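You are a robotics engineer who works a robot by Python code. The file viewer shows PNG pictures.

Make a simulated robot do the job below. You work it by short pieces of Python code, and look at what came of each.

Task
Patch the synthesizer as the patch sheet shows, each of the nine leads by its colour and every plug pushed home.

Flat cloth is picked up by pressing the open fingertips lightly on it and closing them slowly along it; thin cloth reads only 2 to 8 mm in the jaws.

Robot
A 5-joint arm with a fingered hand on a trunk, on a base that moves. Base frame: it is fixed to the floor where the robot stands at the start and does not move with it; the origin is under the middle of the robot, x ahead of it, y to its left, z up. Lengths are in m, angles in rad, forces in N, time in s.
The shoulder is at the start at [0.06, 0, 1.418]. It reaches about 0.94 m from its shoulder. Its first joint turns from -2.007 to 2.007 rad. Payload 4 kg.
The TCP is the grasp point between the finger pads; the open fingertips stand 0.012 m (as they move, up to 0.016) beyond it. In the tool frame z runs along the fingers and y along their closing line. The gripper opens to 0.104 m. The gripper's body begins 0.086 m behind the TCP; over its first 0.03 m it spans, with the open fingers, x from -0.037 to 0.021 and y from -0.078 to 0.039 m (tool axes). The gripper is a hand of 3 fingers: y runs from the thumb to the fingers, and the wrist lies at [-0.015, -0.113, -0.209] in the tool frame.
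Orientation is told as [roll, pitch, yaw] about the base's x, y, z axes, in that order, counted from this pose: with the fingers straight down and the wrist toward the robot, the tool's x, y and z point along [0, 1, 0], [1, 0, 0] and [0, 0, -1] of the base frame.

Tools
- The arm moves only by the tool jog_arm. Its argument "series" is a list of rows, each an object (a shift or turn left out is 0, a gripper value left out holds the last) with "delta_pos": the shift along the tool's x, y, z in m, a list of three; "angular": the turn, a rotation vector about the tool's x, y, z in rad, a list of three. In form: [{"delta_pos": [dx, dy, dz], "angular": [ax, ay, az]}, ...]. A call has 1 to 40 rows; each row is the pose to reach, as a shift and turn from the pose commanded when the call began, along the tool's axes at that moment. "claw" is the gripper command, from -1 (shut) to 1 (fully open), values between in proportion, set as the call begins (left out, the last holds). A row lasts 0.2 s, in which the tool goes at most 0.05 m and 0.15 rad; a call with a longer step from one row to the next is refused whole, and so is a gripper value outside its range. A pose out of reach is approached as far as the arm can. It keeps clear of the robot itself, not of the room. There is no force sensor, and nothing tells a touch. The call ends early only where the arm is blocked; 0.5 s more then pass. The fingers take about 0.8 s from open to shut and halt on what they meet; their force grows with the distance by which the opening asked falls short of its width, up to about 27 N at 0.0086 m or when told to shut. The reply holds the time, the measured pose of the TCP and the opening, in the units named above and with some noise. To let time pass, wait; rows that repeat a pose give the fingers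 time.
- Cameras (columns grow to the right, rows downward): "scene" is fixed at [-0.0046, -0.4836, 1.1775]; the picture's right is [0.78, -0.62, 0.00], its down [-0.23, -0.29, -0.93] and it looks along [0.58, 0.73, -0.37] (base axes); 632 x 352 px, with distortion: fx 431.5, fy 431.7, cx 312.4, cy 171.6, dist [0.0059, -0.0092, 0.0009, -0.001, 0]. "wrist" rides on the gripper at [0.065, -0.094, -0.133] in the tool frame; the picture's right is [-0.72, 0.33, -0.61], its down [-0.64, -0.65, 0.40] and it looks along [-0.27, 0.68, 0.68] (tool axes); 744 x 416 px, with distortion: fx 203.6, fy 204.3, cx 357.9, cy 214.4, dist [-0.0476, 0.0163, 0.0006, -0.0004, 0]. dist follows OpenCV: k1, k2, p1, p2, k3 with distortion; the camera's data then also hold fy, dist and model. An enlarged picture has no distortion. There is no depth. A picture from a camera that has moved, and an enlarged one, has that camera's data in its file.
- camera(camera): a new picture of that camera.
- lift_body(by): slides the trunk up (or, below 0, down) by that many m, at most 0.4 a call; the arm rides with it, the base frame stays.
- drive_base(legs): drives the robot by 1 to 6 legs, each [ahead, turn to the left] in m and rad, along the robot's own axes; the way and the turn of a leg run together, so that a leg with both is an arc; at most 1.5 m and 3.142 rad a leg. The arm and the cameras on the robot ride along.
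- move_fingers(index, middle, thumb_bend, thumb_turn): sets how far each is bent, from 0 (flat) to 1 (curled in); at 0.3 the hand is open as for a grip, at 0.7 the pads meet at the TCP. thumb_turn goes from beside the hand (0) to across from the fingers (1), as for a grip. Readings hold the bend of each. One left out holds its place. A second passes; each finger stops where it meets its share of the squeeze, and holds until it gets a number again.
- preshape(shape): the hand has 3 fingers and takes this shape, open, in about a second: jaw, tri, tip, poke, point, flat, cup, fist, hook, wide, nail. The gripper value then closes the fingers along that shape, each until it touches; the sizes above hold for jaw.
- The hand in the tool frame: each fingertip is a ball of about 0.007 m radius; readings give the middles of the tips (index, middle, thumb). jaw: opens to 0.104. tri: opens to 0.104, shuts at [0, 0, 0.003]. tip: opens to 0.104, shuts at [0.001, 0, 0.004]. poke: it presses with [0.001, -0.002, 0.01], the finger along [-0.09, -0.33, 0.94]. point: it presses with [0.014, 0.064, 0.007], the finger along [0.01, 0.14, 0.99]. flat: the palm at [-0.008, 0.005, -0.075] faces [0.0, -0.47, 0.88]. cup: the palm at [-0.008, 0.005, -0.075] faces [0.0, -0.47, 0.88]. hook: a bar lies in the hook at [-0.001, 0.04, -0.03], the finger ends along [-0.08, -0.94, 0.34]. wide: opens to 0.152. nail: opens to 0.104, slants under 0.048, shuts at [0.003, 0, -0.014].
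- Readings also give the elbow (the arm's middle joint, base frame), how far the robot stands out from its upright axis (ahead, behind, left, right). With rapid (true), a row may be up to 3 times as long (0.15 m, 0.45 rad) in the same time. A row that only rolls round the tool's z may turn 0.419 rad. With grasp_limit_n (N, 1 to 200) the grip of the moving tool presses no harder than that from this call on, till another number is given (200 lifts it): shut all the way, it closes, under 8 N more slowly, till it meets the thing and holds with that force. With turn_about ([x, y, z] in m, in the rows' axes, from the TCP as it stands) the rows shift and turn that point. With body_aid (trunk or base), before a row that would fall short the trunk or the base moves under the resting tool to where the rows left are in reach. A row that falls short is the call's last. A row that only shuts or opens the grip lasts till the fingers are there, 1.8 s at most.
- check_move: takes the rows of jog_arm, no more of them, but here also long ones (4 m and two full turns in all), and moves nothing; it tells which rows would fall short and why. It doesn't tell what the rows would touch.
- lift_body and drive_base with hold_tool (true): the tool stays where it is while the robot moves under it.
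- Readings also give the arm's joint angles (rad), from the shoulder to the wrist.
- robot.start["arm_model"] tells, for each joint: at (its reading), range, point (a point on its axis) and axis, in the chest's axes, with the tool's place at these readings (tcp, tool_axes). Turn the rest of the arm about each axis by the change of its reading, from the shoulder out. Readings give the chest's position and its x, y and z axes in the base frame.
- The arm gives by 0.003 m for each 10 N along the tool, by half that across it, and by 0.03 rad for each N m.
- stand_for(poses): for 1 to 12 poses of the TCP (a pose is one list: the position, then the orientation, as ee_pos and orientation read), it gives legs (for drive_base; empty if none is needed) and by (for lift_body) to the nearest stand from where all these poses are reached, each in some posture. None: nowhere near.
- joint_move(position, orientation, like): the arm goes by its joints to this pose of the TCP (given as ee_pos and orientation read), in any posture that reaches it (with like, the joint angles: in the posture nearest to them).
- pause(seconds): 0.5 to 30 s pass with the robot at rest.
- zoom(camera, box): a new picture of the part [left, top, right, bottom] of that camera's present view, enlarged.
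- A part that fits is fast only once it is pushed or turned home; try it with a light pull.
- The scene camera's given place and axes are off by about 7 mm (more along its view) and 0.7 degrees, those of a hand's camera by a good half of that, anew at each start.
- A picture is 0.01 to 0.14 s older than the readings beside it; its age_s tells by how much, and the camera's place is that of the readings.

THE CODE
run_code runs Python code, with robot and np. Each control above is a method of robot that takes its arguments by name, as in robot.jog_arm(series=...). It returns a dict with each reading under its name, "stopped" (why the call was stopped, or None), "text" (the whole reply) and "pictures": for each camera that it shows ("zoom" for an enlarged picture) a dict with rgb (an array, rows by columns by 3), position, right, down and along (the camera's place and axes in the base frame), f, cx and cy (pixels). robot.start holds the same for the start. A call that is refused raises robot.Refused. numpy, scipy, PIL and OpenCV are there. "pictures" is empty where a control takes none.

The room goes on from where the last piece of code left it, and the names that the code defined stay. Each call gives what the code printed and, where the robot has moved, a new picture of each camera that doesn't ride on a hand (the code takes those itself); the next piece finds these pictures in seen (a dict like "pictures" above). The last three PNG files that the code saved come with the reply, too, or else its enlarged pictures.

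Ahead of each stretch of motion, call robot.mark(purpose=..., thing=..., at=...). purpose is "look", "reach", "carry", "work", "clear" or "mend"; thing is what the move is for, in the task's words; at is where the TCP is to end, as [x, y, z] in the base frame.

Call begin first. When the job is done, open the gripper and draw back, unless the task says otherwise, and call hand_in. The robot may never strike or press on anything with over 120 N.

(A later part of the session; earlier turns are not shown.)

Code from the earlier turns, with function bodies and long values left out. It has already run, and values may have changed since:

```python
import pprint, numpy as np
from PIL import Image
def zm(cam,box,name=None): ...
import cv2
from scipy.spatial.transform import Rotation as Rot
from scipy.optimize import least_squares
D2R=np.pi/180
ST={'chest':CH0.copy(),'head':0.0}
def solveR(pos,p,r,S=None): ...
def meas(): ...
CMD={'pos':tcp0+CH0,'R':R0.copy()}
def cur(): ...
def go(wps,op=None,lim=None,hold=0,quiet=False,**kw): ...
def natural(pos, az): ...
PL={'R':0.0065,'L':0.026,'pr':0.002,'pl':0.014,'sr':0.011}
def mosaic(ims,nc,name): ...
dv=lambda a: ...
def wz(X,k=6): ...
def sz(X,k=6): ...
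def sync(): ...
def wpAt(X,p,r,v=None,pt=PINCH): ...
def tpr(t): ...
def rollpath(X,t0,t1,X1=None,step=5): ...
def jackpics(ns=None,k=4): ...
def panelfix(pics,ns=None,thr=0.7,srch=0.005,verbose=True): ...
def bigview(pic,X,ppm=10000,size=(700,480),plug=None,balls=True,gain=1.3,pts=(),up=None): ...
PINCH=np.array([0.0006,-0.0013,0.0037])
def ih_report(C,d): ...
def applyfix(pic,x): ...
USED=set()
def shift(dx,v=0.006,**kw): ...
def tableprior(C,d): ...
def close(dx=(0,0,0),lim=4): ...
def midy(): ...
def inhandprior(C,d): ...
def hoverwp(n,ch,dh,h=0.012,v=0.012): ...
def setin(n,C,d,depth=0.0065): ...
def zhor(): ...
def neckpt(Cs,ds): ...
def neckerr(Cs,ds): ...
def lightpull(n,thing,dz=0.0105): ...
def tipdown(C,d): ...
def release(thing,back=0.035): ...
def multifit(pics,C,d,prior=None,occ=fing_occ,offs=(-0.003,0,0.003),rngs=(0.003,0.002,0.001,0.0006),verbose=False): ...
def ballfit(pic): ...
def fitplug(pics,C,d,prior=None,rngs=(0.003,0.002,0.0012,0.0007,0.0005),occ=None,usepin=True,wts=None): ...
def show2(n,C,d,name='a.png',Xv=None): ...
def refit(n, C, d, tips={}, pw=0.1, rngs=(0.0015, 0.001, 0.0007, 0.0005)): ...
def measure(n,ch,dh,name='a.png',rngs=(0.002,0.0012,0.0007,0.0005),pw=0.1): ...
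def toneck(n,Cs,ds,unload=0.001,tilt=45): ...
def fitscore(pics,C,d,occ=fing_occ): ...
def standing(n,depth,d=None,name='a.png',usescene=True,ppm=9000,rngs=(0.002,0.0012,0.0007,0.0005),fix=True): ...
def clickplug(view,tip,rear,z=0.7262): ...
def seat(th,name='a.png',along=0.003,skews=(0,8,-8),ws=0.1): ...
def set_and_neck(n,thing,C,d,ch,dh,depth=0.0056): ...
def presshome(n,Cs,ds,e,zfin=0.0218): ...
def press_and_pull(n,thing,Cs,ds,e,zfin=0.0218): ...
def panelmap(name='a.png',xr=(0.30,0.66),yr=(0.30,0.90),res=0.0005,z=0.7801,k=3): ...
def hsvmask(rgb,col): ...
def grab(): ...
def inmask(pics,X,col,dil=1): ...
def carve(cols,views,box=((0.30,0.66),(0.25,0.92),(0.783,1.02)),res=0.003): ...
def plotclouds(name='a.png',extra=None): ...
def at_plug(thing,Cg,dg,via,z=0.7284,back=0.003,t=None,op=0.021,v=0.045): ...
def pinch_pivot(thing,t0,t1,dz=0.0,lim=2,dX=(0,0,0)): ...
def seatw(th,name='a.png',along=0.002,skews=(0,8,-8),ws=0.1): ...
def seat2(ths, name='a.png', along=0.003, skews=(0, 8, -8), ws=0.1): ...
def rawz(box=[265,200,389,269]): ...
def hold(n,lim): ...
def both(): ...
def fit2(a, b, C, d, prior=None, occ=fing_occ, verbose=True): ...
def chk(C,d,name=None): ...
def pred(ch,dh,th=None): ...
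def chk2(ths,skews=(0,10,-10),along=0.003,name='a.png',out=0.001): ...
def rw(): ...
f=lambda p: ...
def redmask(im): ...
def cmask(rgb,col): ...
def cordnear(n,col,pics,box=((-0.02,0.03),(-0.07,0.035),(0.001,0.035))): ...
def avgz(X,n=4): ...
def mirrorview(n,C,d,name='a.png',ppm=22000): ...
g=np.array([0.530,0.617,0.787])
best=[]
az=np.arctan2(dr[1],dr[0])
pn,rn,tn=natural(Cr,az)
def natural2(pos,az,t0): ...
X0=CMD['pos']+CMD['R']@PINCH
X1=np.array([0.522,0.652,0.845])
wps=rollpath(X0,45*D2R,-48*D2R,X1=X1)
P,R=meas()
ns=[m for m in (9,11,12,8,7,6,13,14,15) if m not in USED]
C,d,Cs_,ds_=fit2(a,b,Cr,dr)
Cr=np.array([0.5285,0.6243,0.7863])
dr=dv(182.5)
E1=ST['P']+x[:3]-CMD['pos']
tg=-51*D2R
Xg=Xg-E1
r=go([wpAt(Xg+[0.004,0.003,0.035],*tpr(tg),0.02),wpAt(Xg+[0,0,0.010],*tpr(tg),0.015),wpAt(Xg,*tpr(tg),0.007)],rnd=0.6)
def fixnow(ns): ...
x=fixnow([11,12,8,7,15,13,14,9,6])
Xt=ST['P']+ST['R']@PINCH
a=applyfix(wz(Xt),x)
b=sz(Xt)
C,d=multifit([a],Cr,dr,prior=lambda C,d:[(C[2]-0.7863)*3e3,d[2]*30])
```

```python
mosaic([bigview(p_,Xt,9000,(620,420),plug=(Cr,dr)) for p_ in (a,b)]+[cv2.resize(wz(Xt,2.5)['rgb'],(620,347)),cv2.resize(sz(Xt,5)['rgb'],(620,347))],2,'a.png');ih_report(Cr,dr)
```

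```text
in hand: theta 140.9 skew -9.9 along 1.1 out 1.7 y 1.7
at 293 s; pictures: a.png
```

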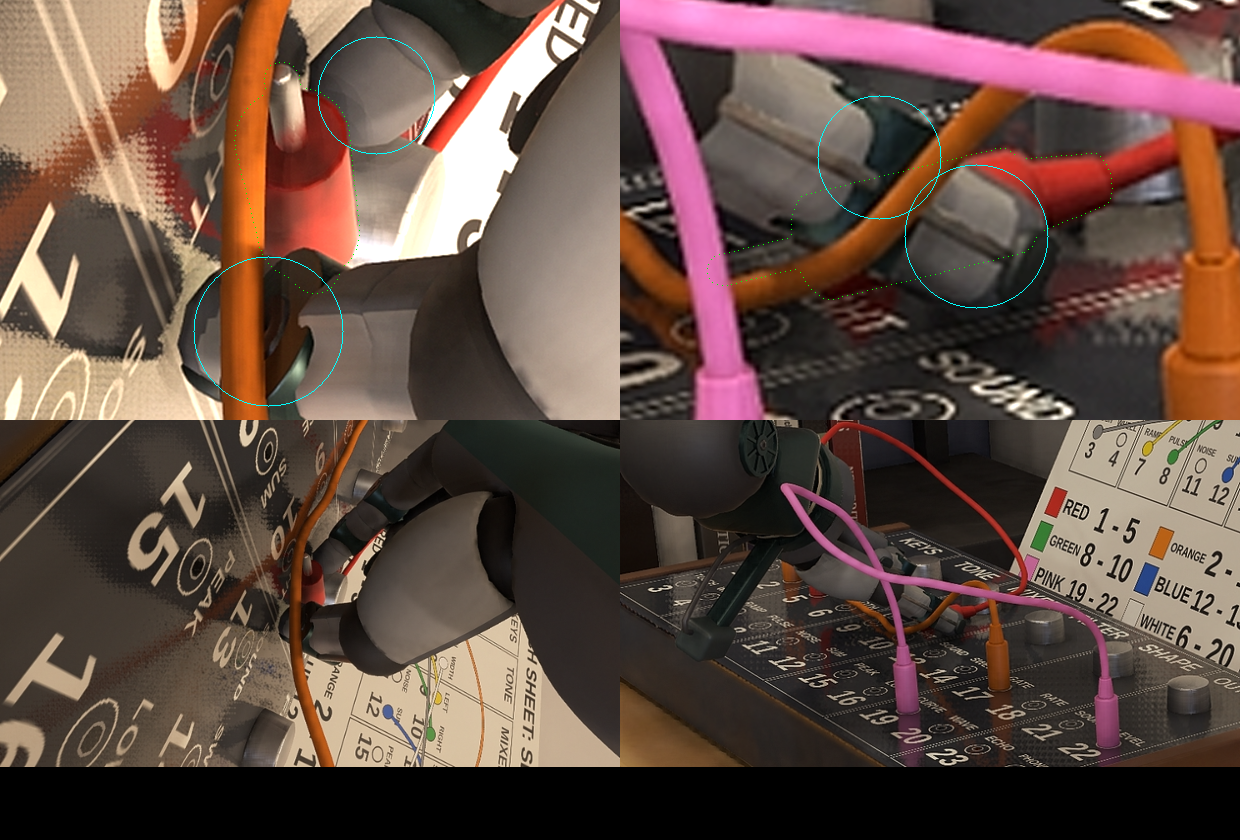

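```python
r=close(CMD['R'][:,1]*0.0005,lim=2)
Xp=CMD['pos']+CMD['R']@PINCH
robot.mark(purpose='work',thing='red plug, turned in the pinch',at=[float(v) for v in Xp+[0.003,0.006,0.003]])
r=go(rollpath(Xp,-51*D2R,0.0,X1=Xp+[0.003,0.004,0.002]),w=0.125)
C,d,ch,dh,ims=chk2([90*D2R,80*D2R],skews=(0,-12,-24),along=0.001)
```

```text
t 295.0 stopped None open 0.0 bend [0.65, 0.95, 0.69, 1.0] chest [0.0357, 0.3381, 1.3882]
 cmd [0.5251 0.6277 0.7914] meas [0.5253 0.6272 0.7916] err mm [ 0.1498 -0.4784  0.2425] rot mrad [0.5824 2.8251 1.5237] ee-meas [-1.0784 -0.347  -0.6064]
 tips [[0.0005, 0.0104, 0.0053], [-0.0095, -0.0031, -0.0514], [-0.0001, -0.0123, 0.0039]]
t 297.9 stopped None open 0.0 bend [0.65, 0.95, 0.69, 1.0] chest [0.0358, 0.3382, 1.3882]
 cmd [0.5319 0.6303 0.7943] meas [0.5331 0.6315 0.7947] err mm [1.217  1.2254 0.4401] rot mrad [ 2.0786 -2.241  -0.4671] ee-meas [-0.6786 -1.2313 -0.3095]
 tips [[0.0016, 0.0085, 0.0051], [-0.0095, -0.0031, -0.0514], [-0.001, -0.0129, 0.0037]]
score 0.75 in hand: theta 86.2 skew -8.4 along 1.5 out 1.8 y -0.9
score 0.77 in hand: theta 92.6 skew -0.7 along -0.5 out 3.7 y -0.9
joined pitch 6.5 in hand: theta 96.6 skew -13.1 along -0.2 out 4.1 y 0.2
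at 298 s; pictures: scene, a.png
```

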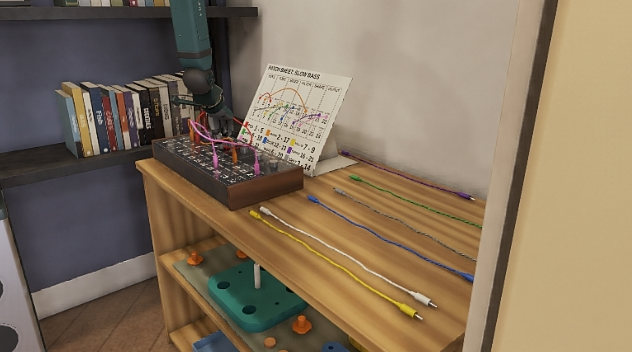

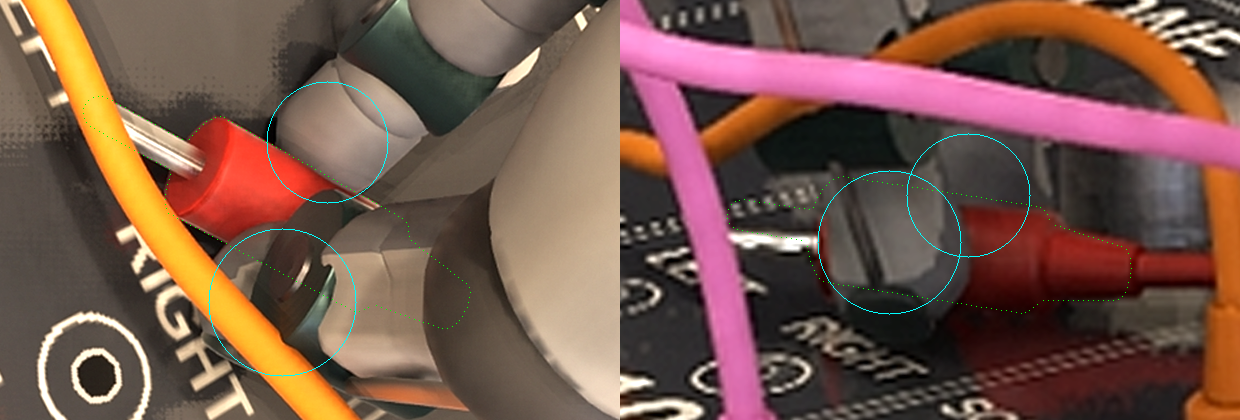

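```python
x=fixnow([11,12,8,7,15,13,14,9,6,10])
Xt=ST['P']+ST['R']@PINCH;a=applyfix(wz(Xt),x);b=sz(Xt);print(Xt)
res=[]
for az in (125,135,145,155):
  for z in (0.786,0.788):
    g=np.array([Xt[0],Xt[1],z])
    C,d=multifit([a,b],g,dv(az),prior=lambda C,d:[(C[2]-0.787)*2e2,d[2]*2],offs=(-0.002,0.002))
    s=(fitscore([a],C,d),fitscore([b],C,d));res.append((sum(s),C,d));print(np.round(s,2),C,'az %.1f pitch %.1f'%(np.arctan2(d[1],d[0])/D2R,np.arcsin(d[2])/D2R))
s,C,d=max(res,key=lambda t:t[0]);ch,dh=ih_report(C,d)
mosaic([bigview(p_,Xt,9000,(620,420),plug=(C,d)) for p_ in (a,b)]+[cv2.resize(wz(Xt,2.0)['rgb'],(620,347)),cv2.resize(sz(Xt+[0,0,0.04],4)['rgb'],(620,347))],2,'a.png')
```

```text
panelfix [11, 12, 8, 7, 15, 13, 14, 9, 6, 10] mm/mrad [ 0.5549 -3.6651 -1.8549 -0.3075  0.4716 -2.2895] rms 0.07197629133402329
[0.5322 0.6277 0.7892]
[0.76 0.77] [0.5311 0.6282 0.7864] az 132.8 pitch 0.7
[0.45 0.78] [0.5292 0.6273 0.7879] az 120.8 pitch -0.6
[0.76 0.77] [0.5311 0.6282 0.7864] az 132.8 pitch 0.7
[0.76 0.77] [0.5311 0.6282 0.7864] az 132.8 pitch 0.7
[0.55 0.64] [0.533  0.629  0.7852] az 142.0 pitch 0.4
[0.51 0.68] [0.5328 0.6297 0.7857] az 149.2 pitch 6.0
[0.37 0.64] [0.5354 0.6297 0.7847] az 159.3 pitch 5.5
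[0.43 0.69] [0.5341 0.6313 0.7849] az 162.3 pitch 10.3
in hand: theta 90.7 skew -10.7 along 1.1 out 2.7 y -0.5
at 298 s; pictures: a.png
```

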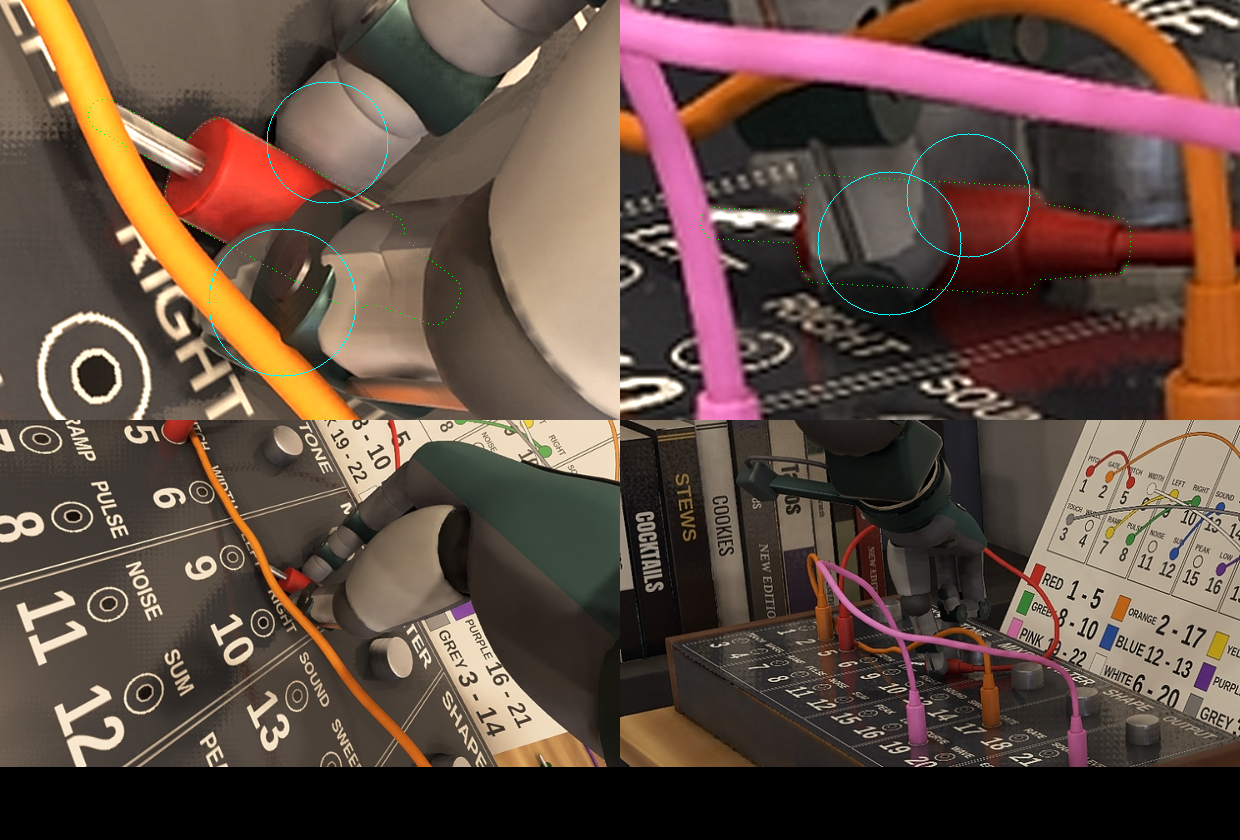

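```python
Xp=CMD['pos']+CMD['R']@PINCH
r=go(rollpath(Xp,0.0,50*D2R,X1=Xp+[-0.003,0.011,-0.0015]),w=0.125)
print(r['chest axes'])
x=fixnow([11,12,8,7,15,13,14,9,6,10,4,3])
Xt=ST['P']+ST['R']@PINCH;a=applyfix(wz(Xt),x);b=sz(Xt);print(Xt)
res=[]
for az in (75,85,95,105):
    g=np.array([Xt[0],Xt[1],0.7863])
    C,d=multifit([a],g,dv(az),prior=lambda C,d:np.r_[(C[2]-0.7863)*1e3,d[2]*2,np.array(inhandprior(C,d))*[0.3,0]],offs=(-0.002,0.002))
    s=(fitscore([a],C,d),);res.append((sum(s),C,d));print(np.round(s,2),C,'az %.1f pitch %.1f'%(np.arctan2(d[1],d[0])/D2R,np.arcsin(d[2])/D2R))
s,C,d=max(res,key=lambda t:t[0]);ch,dh=ih_report(C,d)
mosaic([bigview(p_,Xt,9000,(620,420),plug=(C,d)) for p_ in (a,b)]+[cv2.resize(wz(Xt,2.0)['rgb'],(620,347)),cv2.resize(sz(Xt+[0,0,0.04],4)['rgb'],(620,347))],2,'a.png')
```

```text
t 300.6 stopped None open 0.0 bend [0.67, 0.95, 0.69, 1.0] chest [0.0356, 0.338, 1.3882]
 cmd [0.5279 0.6377 0.791 ] meas [0.5279 0.6379 0.7925] err mm [0.0504 0.2359 1.4848] rot mrad [ 6.0698  2.2907 -5.3464] ee-meas [-1.6235  1.4901 -1.0727]
 tips [[0.0009, 0.0077, 0.0038], [-0.0095, -0.0031, -0.0514], [0.001, -0.0114, 0.0044]]
[[1.0, -0.0093, 0.0002], [0.0093, 1.0, 0.0], [-0.0002, 0.0, 1.0]]
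panelfix [11, 12, 8, 7, 15, 13, 6, 4, 3] mm/mrad [ 0.9768 -2.0351 -2.1248 -0.4518 -0.0971 -0.1189] rms 0.05941870217704008
[0.5285 0.6393 0.7884]
[0.47] [0.5288 0.6423 0.7837] az 71.3 pitch -1.5
[0.89] [0.5282 0.6412 0.7861] az 83.8 pitch 0.5
[0.47] [0.5279 0.6403 0.7886] az 94.0 pitch -6.1
[0.47] [0.5277 0.6404 0.7883] az 116.4 pitch 20.8
in hand: theta 40.2 skew -8.9 along 1.8 out 2.4 y -0.5
at 301 s; pictures: scene, a.png
```

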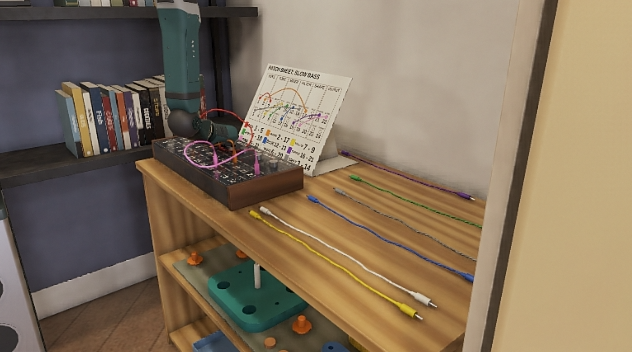

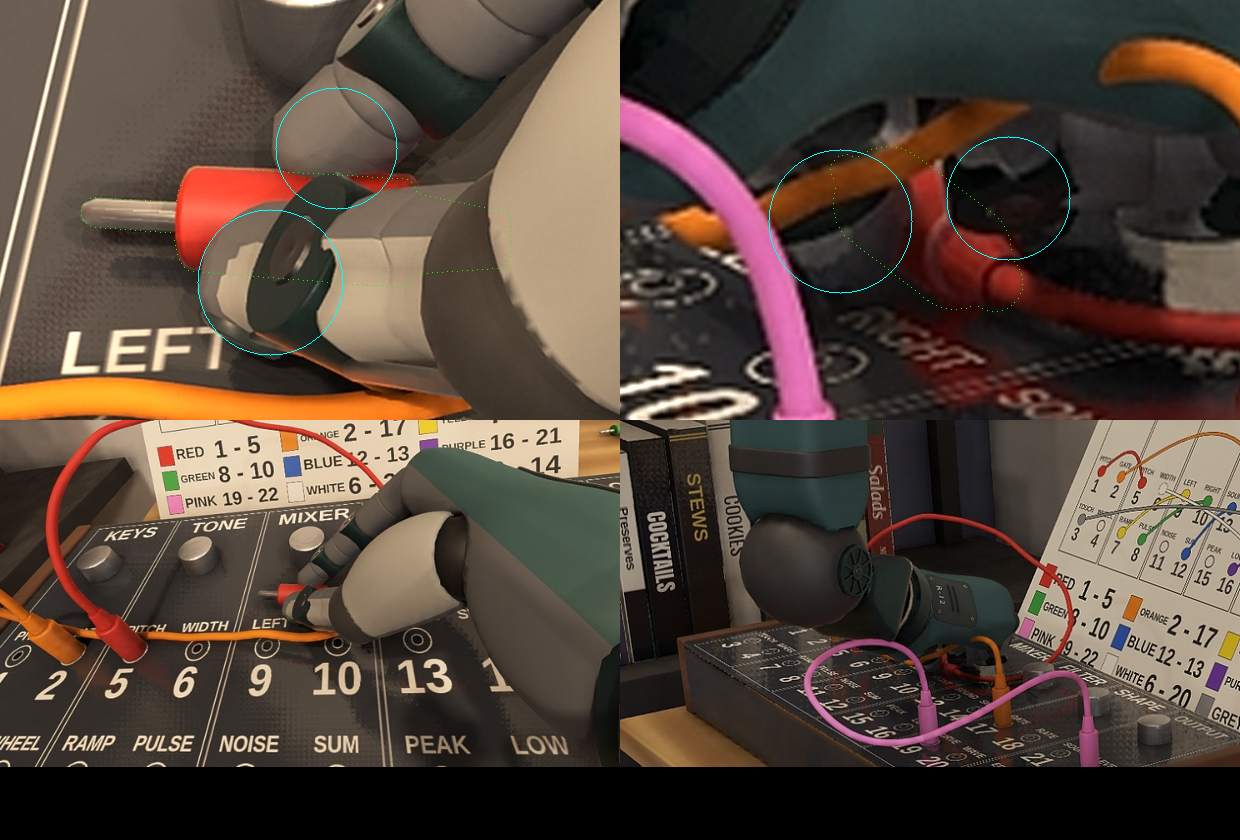

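```python
Xp=CMD['pos']+CMD['R']@PINCH
robot.mark(purpose='carry',thing='red lead, second plug to jack 1',at=[float(x) for x in hoverwp(1,ch,dh)[0]])
Xa=Xp+[0.001,0.002,0.018];Xb=np.array([0.515,0.665,0.85])
wps=[wpAt(Xp+[0,0,0.004],*tpr(50*D2R),0.003),wpAt(Xa,*tpr(48*D2R),0.012)]+rollpath(Xa,48*D2R,-40*D2R,X1=Xb)
r=go(wps,op=0,lim=7,v=0.033,w=0.12,rnd=0.6)
C,d,ch,dh=seatw([40*D2R,52*D2R,65*D2R])
zm('scene',[130,60,340,177],'b.png')
```

```text
t 305.7 stopped None open 0.0 bend [0.71, 1.0, 0.71, 1.0] chest [0.0359, 0.3382, 1.3882]
 cmd [0.5133 0.6666 0.8532] meas [0.5133 0.6661 0.8539] err mm [-0.0221 -0.4903  0.6877] rot mrad [ 1.0973 -0.0819  2.6566] ee-meas [-0.5898  1.9023 -0.5076]
 tips [[0.0021, 0.0023, 0.0032], [-0.0091, -0.0023, -0.058], [0.0006, -0.0045, 0.0007]]
score 0.44
in hand: theta 16.3 skew 21.6 along 27.3 out 11.7 y 0.2
at 306 s; pictures: scene, a.png, b.png
```

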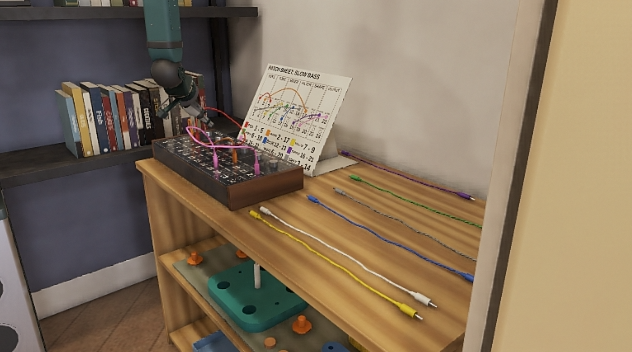

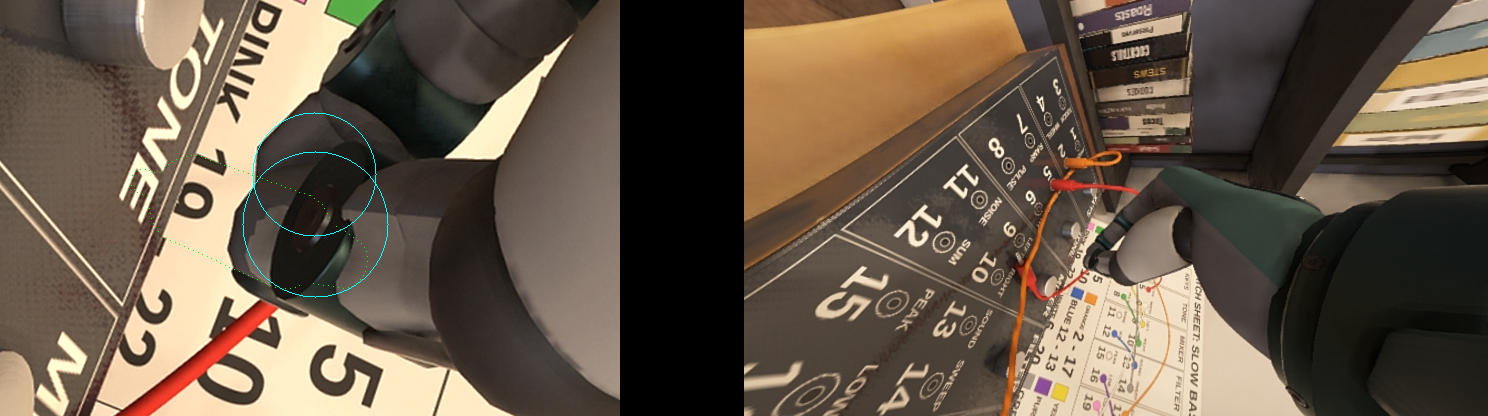

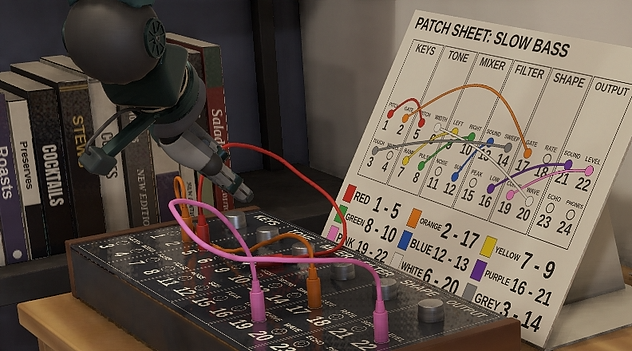

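```python
x=fixnow([11,12,8,7,15,13,14,9,6,10])
g=np.array([0.528,0.628,0.787]);a=applyfix(wz(g,5),x);b=sz(g)
res=[]
for az in (130,145,160):
  for o in ((0,0),(0.004,-0.004),(-0.004,0.004)):
    C,d=multifit([a,b],g+[o[0],o[1],0],dv(az),prior=lambda C,d:[(C[2]-0.7865)*3e2,d[2]*2],offs=(-0.002,0.002))
    s=(fitscore([a],C,d),fitscore([b],C,d));res.append((sum(s),C,d));print(np.round(s,2),C,'az %.1f pitch %.1f'%(np.arctan2(d[1],d[0])/D2R,np.arcsin(d[2])/D2R))
s,C,d=max(res,key=lambda t:t[0])
mosaic([bigview(p_,C,6000,(620,420),plug=(C,d),balls=False,up=[0,0,1]) for p_ in (a,b)],2,'a.png');Cr,dr=C,d
```

```text
panelfix [11, 12, 8, 7, 15, 13, 14, 9, 6, 10] mm/mrad [ 2.5709 -1.857  -1.6733 -2.4828  1.3449 -2.3631] rms 0.05501117653851024
[0.31 0.53] [0.5257 0.6328 0.7862] az 141.4 pitch 9.3
[0.4 0.5] [0.5278 0.6191 0.7892] az 140.1 pitch 8.9
[0.32 0.61] [0.5206 0.6309 0.7877] az 115.3 pitch -4.5
[0.35 0.61] [0.5239 0.6276 0.7875] az 129.0 pitch -8.3
[0.25 0.62] [0.5269 0.6241 0.7887] az 140.1 pitch -6.9
[0.33 0.66] [0.5182 0.6328 0.7886] az 141.2 pitch -4.7
[0.26 0.62] [0.5288 0.6263 0.7878] az 161.4 pitch -0.8
[0.29 0.61] [0.5282 0.6247 0.7884] az 158.9 pitch -1.6
[0.37 0.64] [0.5242 0.6339 0.7856] az 166.6 pitch 6.5
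at 306 s; pictures: a.png
```

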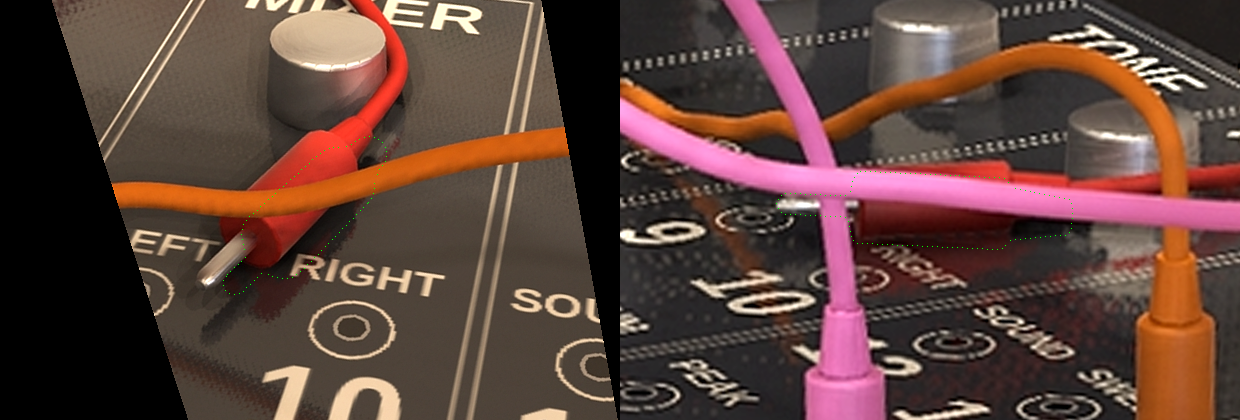

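```python
print(PL)
res=[]
for az in (155,165):
  for g in ([0.522,0.638,0.7863],[0.525,0.636,0.7863],[0.520,0.640,0.7863]):
    C,d=multifit([a],np.array(g),dv(az),prior=lambda C,d:[(C[2]-0.7863)*3e3,d[2]*10],offs=(-0.002,0.002),rngs=(0.002,0.0012,0.0007))
    s=(fitscore([a],C,d),fitscore([b],C,d));res.append((s[0],C,d));print(np.round(s,2),C,'az %.1f pitch %.1f'%(np.arctan2(d[1],d[0])/D2R,np.arcsin(d[2])/D2R))
s,C,d=max(res,key=lambda t:t[0])
mosaic([bigview(p_,C,6000,(620,420),plug=(C,d),balls=False,up=[0,0,1]) for p_ in (a,b)],2,'a.png');Cr,dr=C,d
```

```text
{'R': 0.006, 'L': 0.0254, 'pr': 0.00175, 'pl': 0.0135, 'sr': 0.011}
[0.72 0.63] [0.5262 0.6376 0.7862] az 161.2 pitch -2.6
[0.77 0.74] [0.5257 0.6377 0.7865] az 164.3 pitch 1.3
[0.5  0.43] [0.5241 0.6382 0.7866] az 150.2 pitch -14.2
[0.77 0.75] [0.5257 0.6377 0.7865] az 164.1 pitch 1.0
[0.44 0.66] [0.5264 0.6368 0.7863] az 171.8 pitch 2.7
[0.55 0.45] [0.5226 0.6387 0.7864] az 155.8 pitch -10.3
at 306 s; pictures: a.png
```

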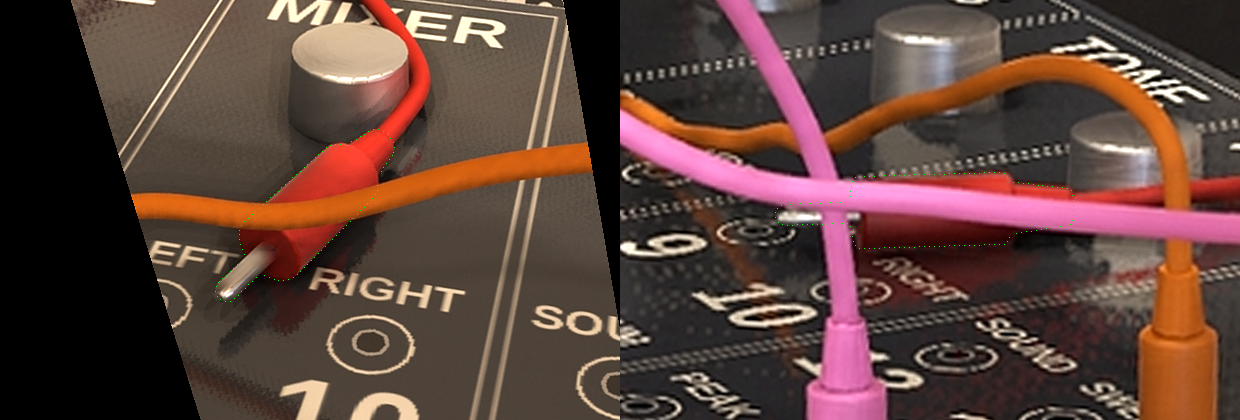

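```python
Cr=np.array([0.5257,0.6377,0.7863]);dr=dv(164)
E1=ST['P']-CMD['pos'];print(E1)
tg=natural2(Cr,164*D2R,-0.6);print(tg/D2R)
Xg=Cr-0.003*dr;Xg[2]=0.7879;Xg=Xg-np.array([0.0025,-0.002,-0.001])
robot.mark(purpose='mend',thing='red lead, second plug taken again',at=[float(v) for v in Xg])
r=go([wpAt(Xg+[0.010,-0.001,0.036],*tpr(tg),0.015),wpAt(Xg+[0.007,-0.001,0.016],*tpr(tg),0.012),wpAt(Xg+[0.001,0,0.008],*tpr(tg),0.008),wpAt(Xg,*tpr(tg),0.005)],op=0.02,lim=4,rnd=0.6)
x=fixnow([11,12,8,7,15,13,14,9,6])
Xt=ST['P']+ST['R']@PINCH;a=applyfix(wz(Xt),x);b=sz(Xt)
ih_report(Cr,dr);print(Xt,r['chest axes'])
mosaic([bigview(p_,Xt,9000,(620,420),plug=(Cr,dr)) for p_ in (a,b)]+[cv2.resize(wz(Xt,2.5)['rgb'],(620,347)),cv2.resize(sz(Xt,5)['rgb'],(620,347))],2,'a.png')
```

```text
[ 0.0025 -0.0023 -0.001 ]
-34.902545050946244
t 307.9 stopped None open 0.019 bend [0.62, 0.93, 0.63, 1.0] chest [0.0355, 0.3381, 1.3883]
 cmd [0.5241 0.6398 0.792 ] meas [0.5247 0.6404 0.7925] err mm [0.5924 0.6809 0.4766] rot mrad [ 1.7009  1.699  -0.2728] ee-meas [-1.0642 -0.9317  0.307 ]
 tips [[0.0006, 0.017, 0.0043], [-0.0094, -0.0039, -0.0477], [0.0001, -0.0183, 0.003]]
panelfix [11, 12, 8, 7, 15, 13, 14, 9, 6] mm/mrad [ 1.9757 -3.0688 -0.9422 -2.1513  1.2824 -1.9256] rms 0.04512858494990815
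in hand: theta 124.7 skew 0.2 along 2.6 out 1.8 y 1.3
[0.5278 0.6358 0.7881] [[1.0, -0.0094, 0.0003], [0.0094, 1.0, -0.0001], [-0.0003, 0.0001, 1.0]]
at 309 s; pictures: scene, a.png
```

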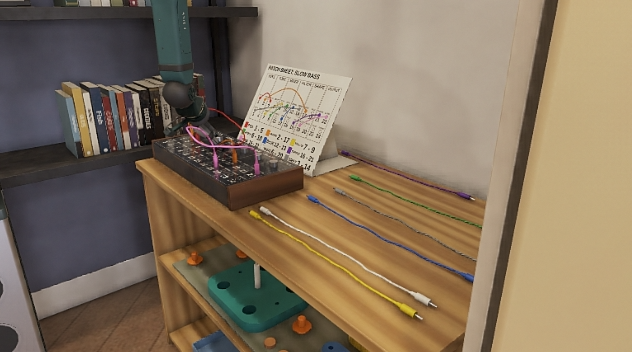

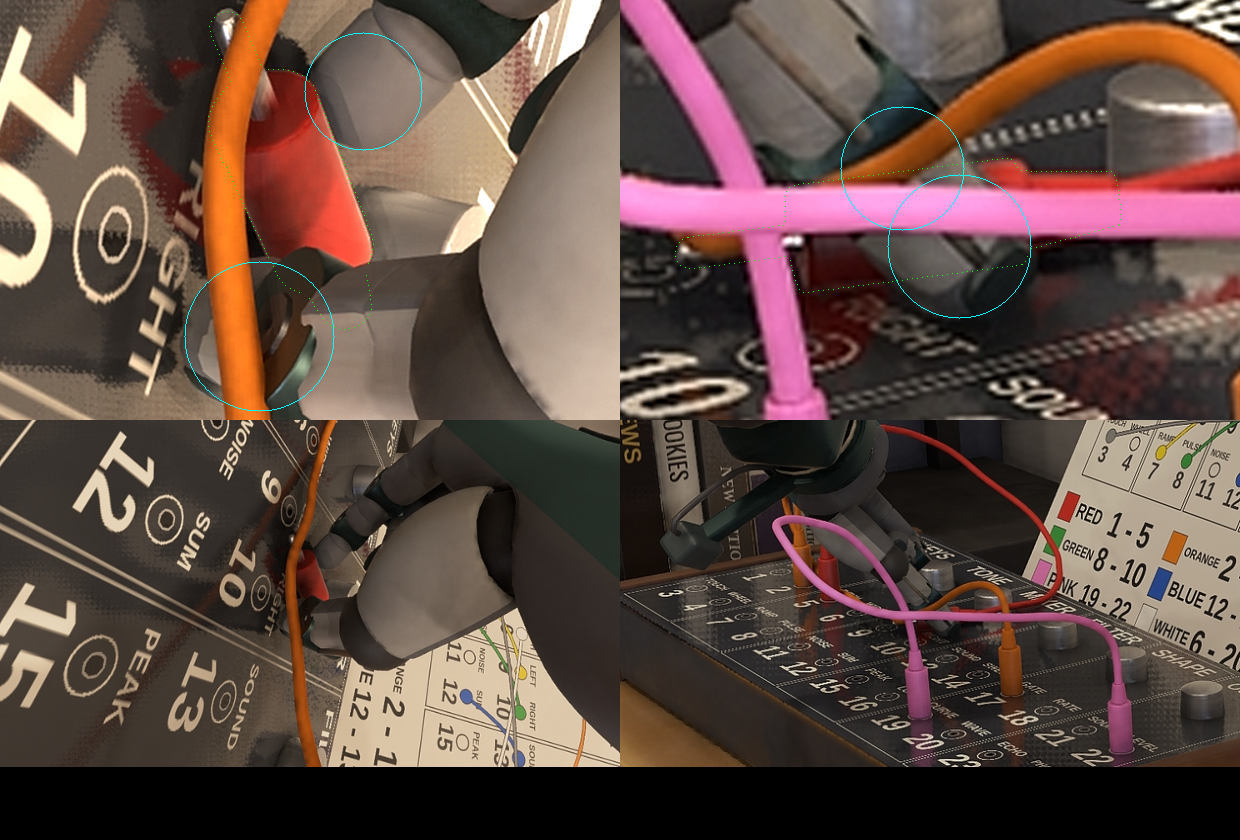

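```python
r=close([0,0,0],lim=2);print(r['chest axes'])
x=fixnow([11,12,8,7,15,13,14,9,6])
Xt=ST['P']+ST['R']@PINCH;a=applyfix(wz(Xt),x);b=sz(Xt)
ih_report(Cr,dr);print(Xt)
mosaic([bigview(p_,Xt,9000,(620,420),plug=(Cr,dr)) for p_ in (a,b)],2,'a.png')
```

```text
t 310.0 stopped None open 0.0001 bend [0.63, 0.95, 0.7, 1.0] chest [0.0355, 0.3381, 1.3883]
 cmd [0.5241 0.6398 0.792 ] meas [0.5255 0.6418 0.7923] err mm [1.4612 2.0851 0.31  ] rot mrad [ 4.1013 -0.2282 -0.5402] ee-meas [-1.033  -0.8359  0.2736]
 tips [[0.0016, 0.0107, 0.0063], [-0.0095, -0.003, -0.0507], [0.0, -0.0099, 0.0039]]
[[1.0, -0.0093, 0.0003], [0.0093, 1.0, -0.0001], [-0.0003, 0.0001, 1.0]]
panelfix [11, 12, 8, 7, 15, 13, 14, 9, 6] mm/mrad [ 1.2723 -3.8436 -0.0504 -2.8434  2.0996 -1.4907] rms 0.045244556793959896
in hand: theta 124.8 skew 0.2 along 2.6 out 2.6 y 0.7
[0.528  0.6363 0.7889]
at 310 s; pictures: scene, a.png
```

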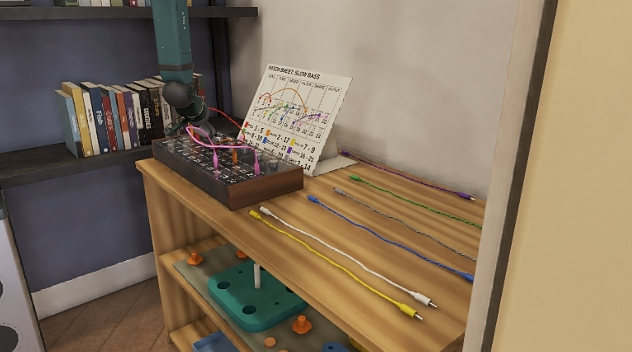

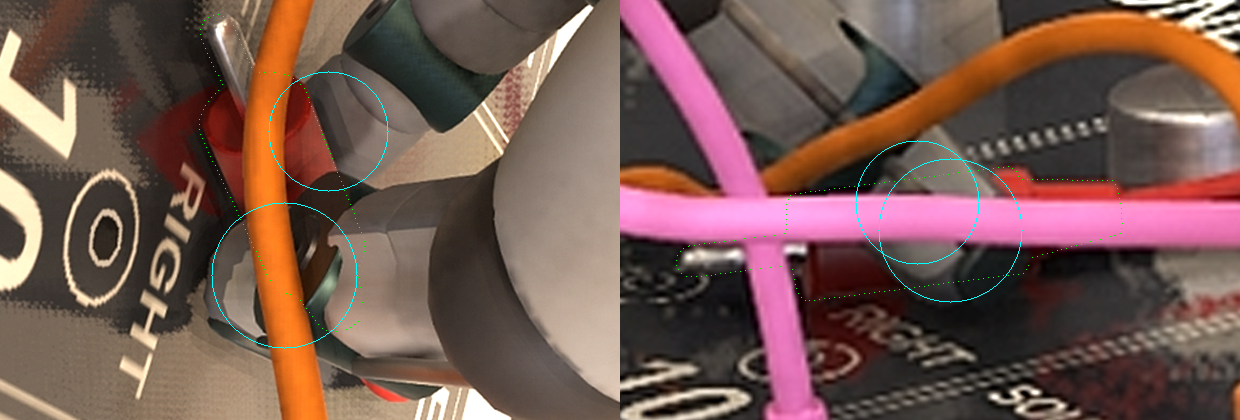

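```python
r=shift([0,0,0.0045],v=0.003);print(r['chest axes'])
x=fixnow([11,12,8,7,15,13,14,9,6])
Xt=ST['P']+ST['R']@PINCH;a=applyfix(wz(Xt),x);b=sz(Xt)
ih_report(Cr,dr);print(Xt)
mosaic([bigview(p_,Xt,9000,(620,420),plug=(Cr,dr)) for p_ in (a,b)],2,'a.png')
```

```text
t 310.9 stopped None open 0.0001 bend [0.63, 0.95, 0.7, 1.0] chest [0.0359, 0.3383, 1.3882]
 cmd [0.5241 0.6398 0.7965] meas [0.5239 0.6401 0.796 ] err mm [-0.1777  0.3923 -0.5504] rot mrad [0.0895 5.3522 0.0996] ee-meas [-0.3941  0.0569 -1.266 ]
 tips [[0.0021, 0.0113, 0.0057], [-0.009, -0.0042, -0.0511], [0.0, -0.0099, 0.0039]]
[[1.0, -0.0094, -0.0001], [0.0094, 1.0, -0.0002], [0.0001, 0.0002, 1.0]]
panelfix [11, 12, 8, 7, 15, 13, 14, 9, 6] mm/mrad [ 2.3337 -2.9369 -1.1179 -1.3591  0.3347 -2.394 ] rms 0.042887848663693814
in hand: theta 124.6 skew 0.1 along 2.3 out 5.2 y 1.6
[0.5274 0.6355 0.7915]
at 311 s; pictures: scene, a.png
```

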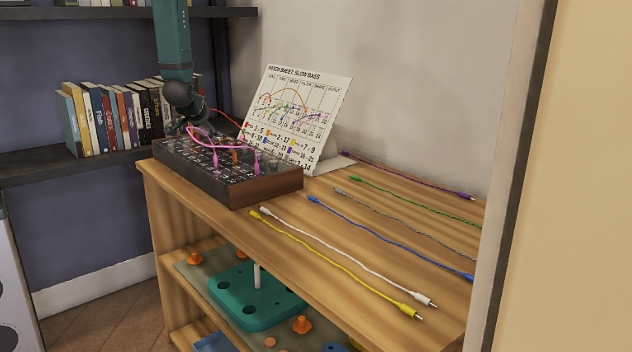

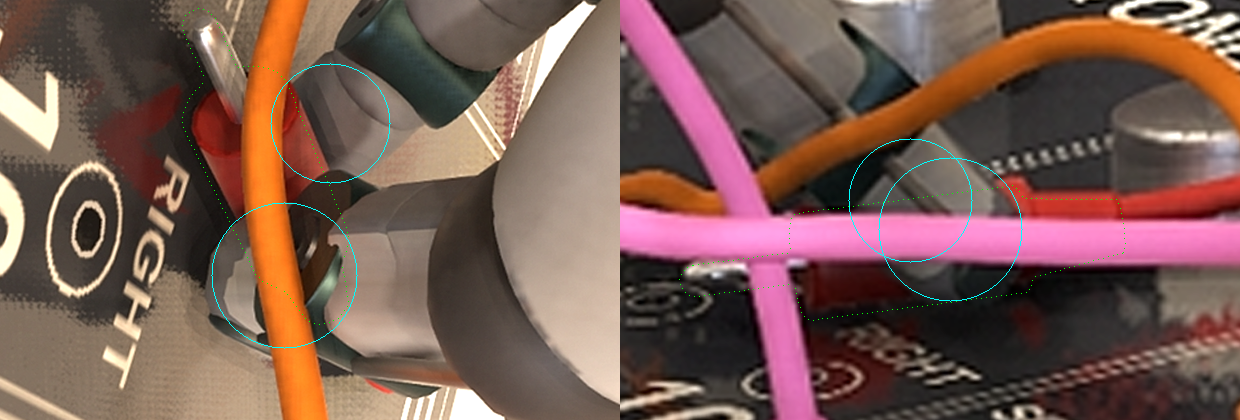

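```python
P_,p_,r_=cur()
r=go([(P_,p_,r_),(P_+[0,0,-0.0029],p_,r_,0.0015)],op=0.0155,lim=4,hold=1);print(r['chest axes'])
x=fixnow([11,12,8,7,15,13,14,9,6])
Xt=ST['P']+ST['R']@PINCH;a=applyfix(wz(Xt),x);b=sz(Xt);print(Xt);ih_report(Cr,dr)
ims=[bigview(p_,Xt,9000,(620,420),plug=(Cr,dr)) for p_ in (a,b)]
mosaic(ims,2,'a.png')
```

```text
t 312.4 stopped None open 0.0167 bend [0.63, 0.93, 0.64, 1.0] chest [0.0359, 0.3382, 1.3882]
 cmd [0.5241 0.6398 0.7936] meas [0.525  0.6409 0.7935] err mm [ 0.8863  1.1538 -0.1417] rot mrad [ 2.8691  4.2911 -1.5941] ee-meas [-0.6582 -0.5046  0.8253]
 tips [[0.0, 0.0142, 0.0041], [-0.0098, -0.0035, -0.0464], [0.0, -0.0164, 0.0027]]
[[1.0, -0.0093, 0.0], [0.0093, 1.0, -0.0002], [0.0001, 0.0002, 1.0]]
panelfix [11, 12, 8, 7, 15, 13, 14, 9, 6] mm/mrad [ 1.7477 -3.2284 -0.5935 -3.5691  0.2681 -0.6006] rms 0.043814883946374866
[0.5279 0.636  0.7895]
in hand: theta 124.7 skew 0.2 along 2.6 out 3.2 y 1.1
at 312 s; pictures: scene, a.png
```

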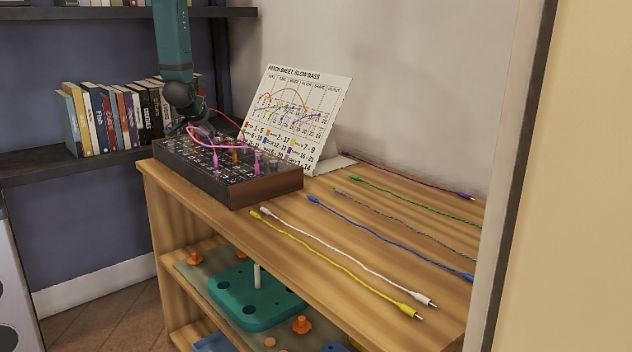

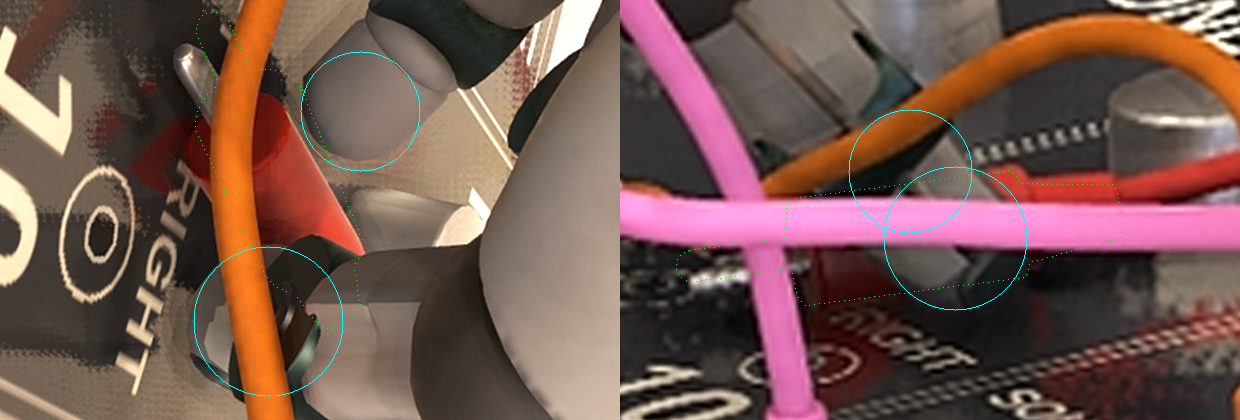

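```python
r=shift(-CMD['R'][:,1]*0.0012+[0,0,-0.0007],v=0.003,ease=False,quiet=True);print(r['chest axes'])
r=close([0,0,0],lim=2);print(r['chest axes'])
x=fixnow([11,12,8,7,15,13,14,9,6])
Xt=ST['P']+ST['R']@PINCH;a=applyfix(wz(Xt),x);b=sz(Xt);print(Xt)
mosaic([bigview(p_,Xt,9000,(620,420),plug=(Cr,dr)) for p_ in (a,b)],2,'a.png')
```

```text
[[1.0, -0.0094, 0.0], [0.0094, 1.0, -0.0002], [0.0, 0.0002, 1.0]]
t 314.6 stopped None open 0.0032 bend [0.65, 0.95, 0.67, 1.0] chest [0.0358, 0.3382, 1.3882]
 cmd [0.5237 0.6386 0.7929] meas [0.525  0.6388 0.7925] err mm [ 1.2092  0.1779 -0.387 ] rot mrad [-1.4274  1.6237 -0.436 ] ee-meas [-1.356   0.7264  1.1705]
 tips [[0.0012, 0.0094, 0.0047], [-0.0099, -0.0027, -0.0512], [-0.0003, -0.0125, 0.0027]]
[[1.0, -0.0094, 0.0], [0.0094, 1.0, -0.0002], [0.0, 0.0002, 1.0]]
panelfix [11, 12, 8, 7, 15, 13, 14, 9, 6] mm/mrad [ 1.5013 -2.5954 -0.0766 -0.2699  2.0493 -1.6633] rms 0.04028646210854914
[0.5277 0.6345 0.7891]
at 315 s; pictures: scene, a.png
```

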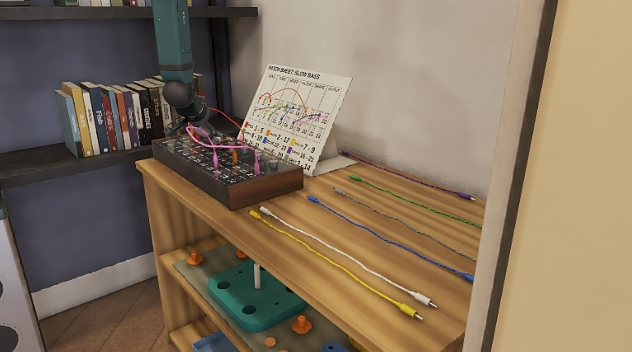

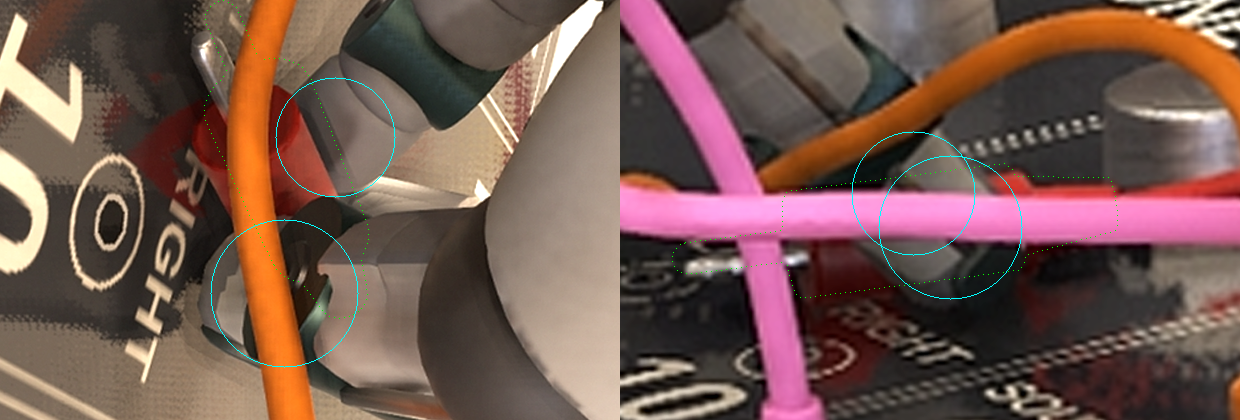

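```python
def hv(): 
    return robot.zoom(camera='wrist',box=[310,232,400,300])['pictures']['zoom']['rgb']
def pair():
    w=hv();w=cv2.resize(w,(int(w.shape[1]*345/w.shape[0]),345));return [w,bigview(sz(Xt),Xt,11000,(620,345),balls=False)]
ims=pair()
r=hold(4,7);print(r['opening'],r['bend'],r['chest axes']);ims+=pair()
mosaic(ims,2,'a.png')
```

```text
[[0.0012, 0.0097, 0.0047], [-0.0095, -0.0024, -0.0578], [0.0001, -0.0113, 0.0027]]
0.0026 [0.66, 1.0, 0.68, 1.0] [[1.0, -0.0093, 0.0], [0.0093, 1.0, -0.0002], [0.0, 0.0002, 1.0]]
at 316 s; pictures: scene, a.png
```

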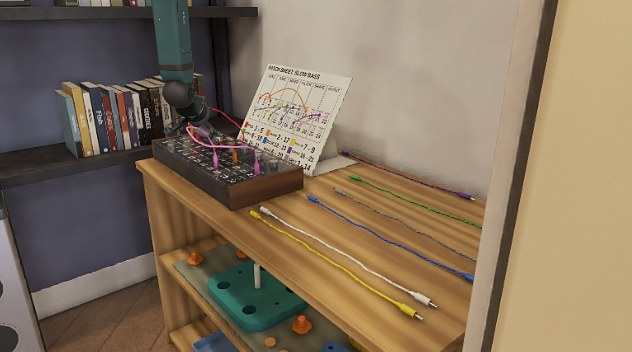

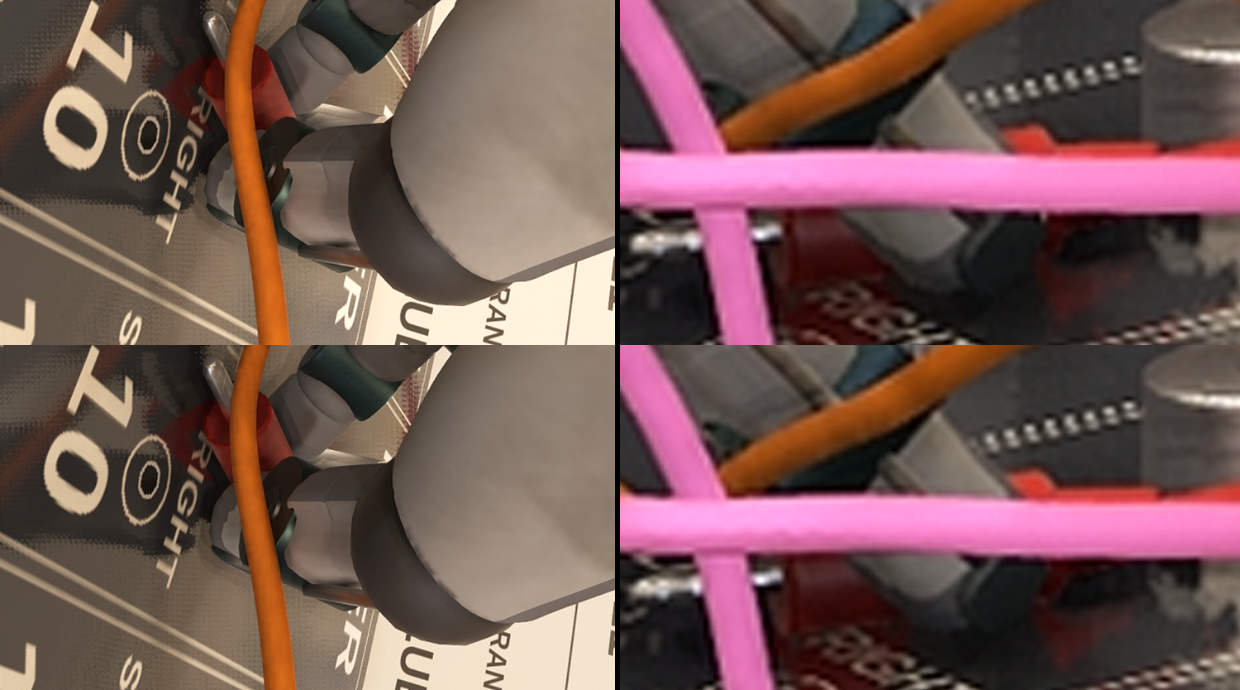

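```python
Xp=CMD['pos']+CMD['R']@PINCH;print(Xp)
robot.mark(purpose='work',thing='red plug, turned in the pinch',at=[float(v) for v in Xp+[0.002,0.006,0]])
r=go(rollpath(Xp,tg,48*D2R,X1=Xp+[0.002,0.006,-0.0007]),op=0,lim=4,w=0.13)
print(r['chest axes'])
r=hold(3,7);print(r['opening'],r['bend'],r['chest axes'])
x=fixnow([11,12,8,7,15,13,14,9,6,10,4,3])
Xt=ST['P']+ST['R']@PINCH;a=applyfix(wz(Xt),x);b=sz(Xt);print(Xt)
res=[]
for az in (75,82,90):
    g=np.array([Xt[0],Xt[1],0.7863])
    C,d=multifit([a],g,dv(az),prior=lambda C,d:np.r_[(C[2]-0.7863)*1e3,d[2]*2,np.array(inhandprior(C,d))*[0.3,0]],offs=(0,0.003))
    s=(fitscore([a],C,d),);res.append((sum(s),C,d));print(np.round(s,2),C,'az %.1f pitch %.1f'%(np.arctan2(d[1],d[0])/D2R,np.arcsin(d[2])/D2R))
s,C,d=max(res,key=lambda t:t[0]);ch,dh=ih_report(C,d)
mosaic([bigview(p_,Xt,9000,(620,420),plug=(C,d)) for p_ in (a,b)],2,'a.png')
```

```text
[0.525  0.6369 0.7895]
t 320.1 stopped None open 0.0 bend [0.65, 0.99, 0.69, 1.0] chest [0.0355, 0.3376, 1.388]
 cmd [0.5275 0.6395 0.7909] meas [0.5273 0.6402 0.7929] err mm [-0.1592  0.6747  2.043 ] rot mrad [ 5.8722  1.5744 -5.1589] ee-meas [-0.0096  0.8931 -0.0116]
 tips [[0.0011, 0.0098, 0.0049], [-0.0087, -0.0027, -0.0557], [-0.0006, -0.0106, 0.0043]]
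[[1.0, -0.0093, 0.0003], [0.0093, 1.0, 0.0002], [-0.0003, -0.0002, 1.0]]
 [[0.0011, 0.0098, 0.0049], [-0.0093, -0.0016, -0.058], [0.0004, -0.0104, 0.0029]]
0.0 [0.64, 1.0, 0.69, 1.0] [[1.0, -0.0093, 0.0003], [0.0093, 1.0, 0.0002], [-0.0003, -0.0002, 1.0]]
panelfix [11, 12, 8, 7, 15, 13, 6, 4] mm/mrad [ 1.832  -2.8602 -1.5633 -2.1155 -0.2503  0.1529] rms 0.06978606528864661
[0.5284 0.6407 0.7892]
[0.41] [0.5301 0.644  0.7825] az 78.5 pitch 3.2
[0.89] [0.5295 0.6434 0.785 ] az 87.4 pitch -2.3
[0.88] [0.5295 0.6434 0.785 ] az 87.7 pitch -1.8
in hand: theta 39.4 skew -11.5 along 2.9 out 4.0 y 1.0
at 321 s; pictures: scene, a.png
```

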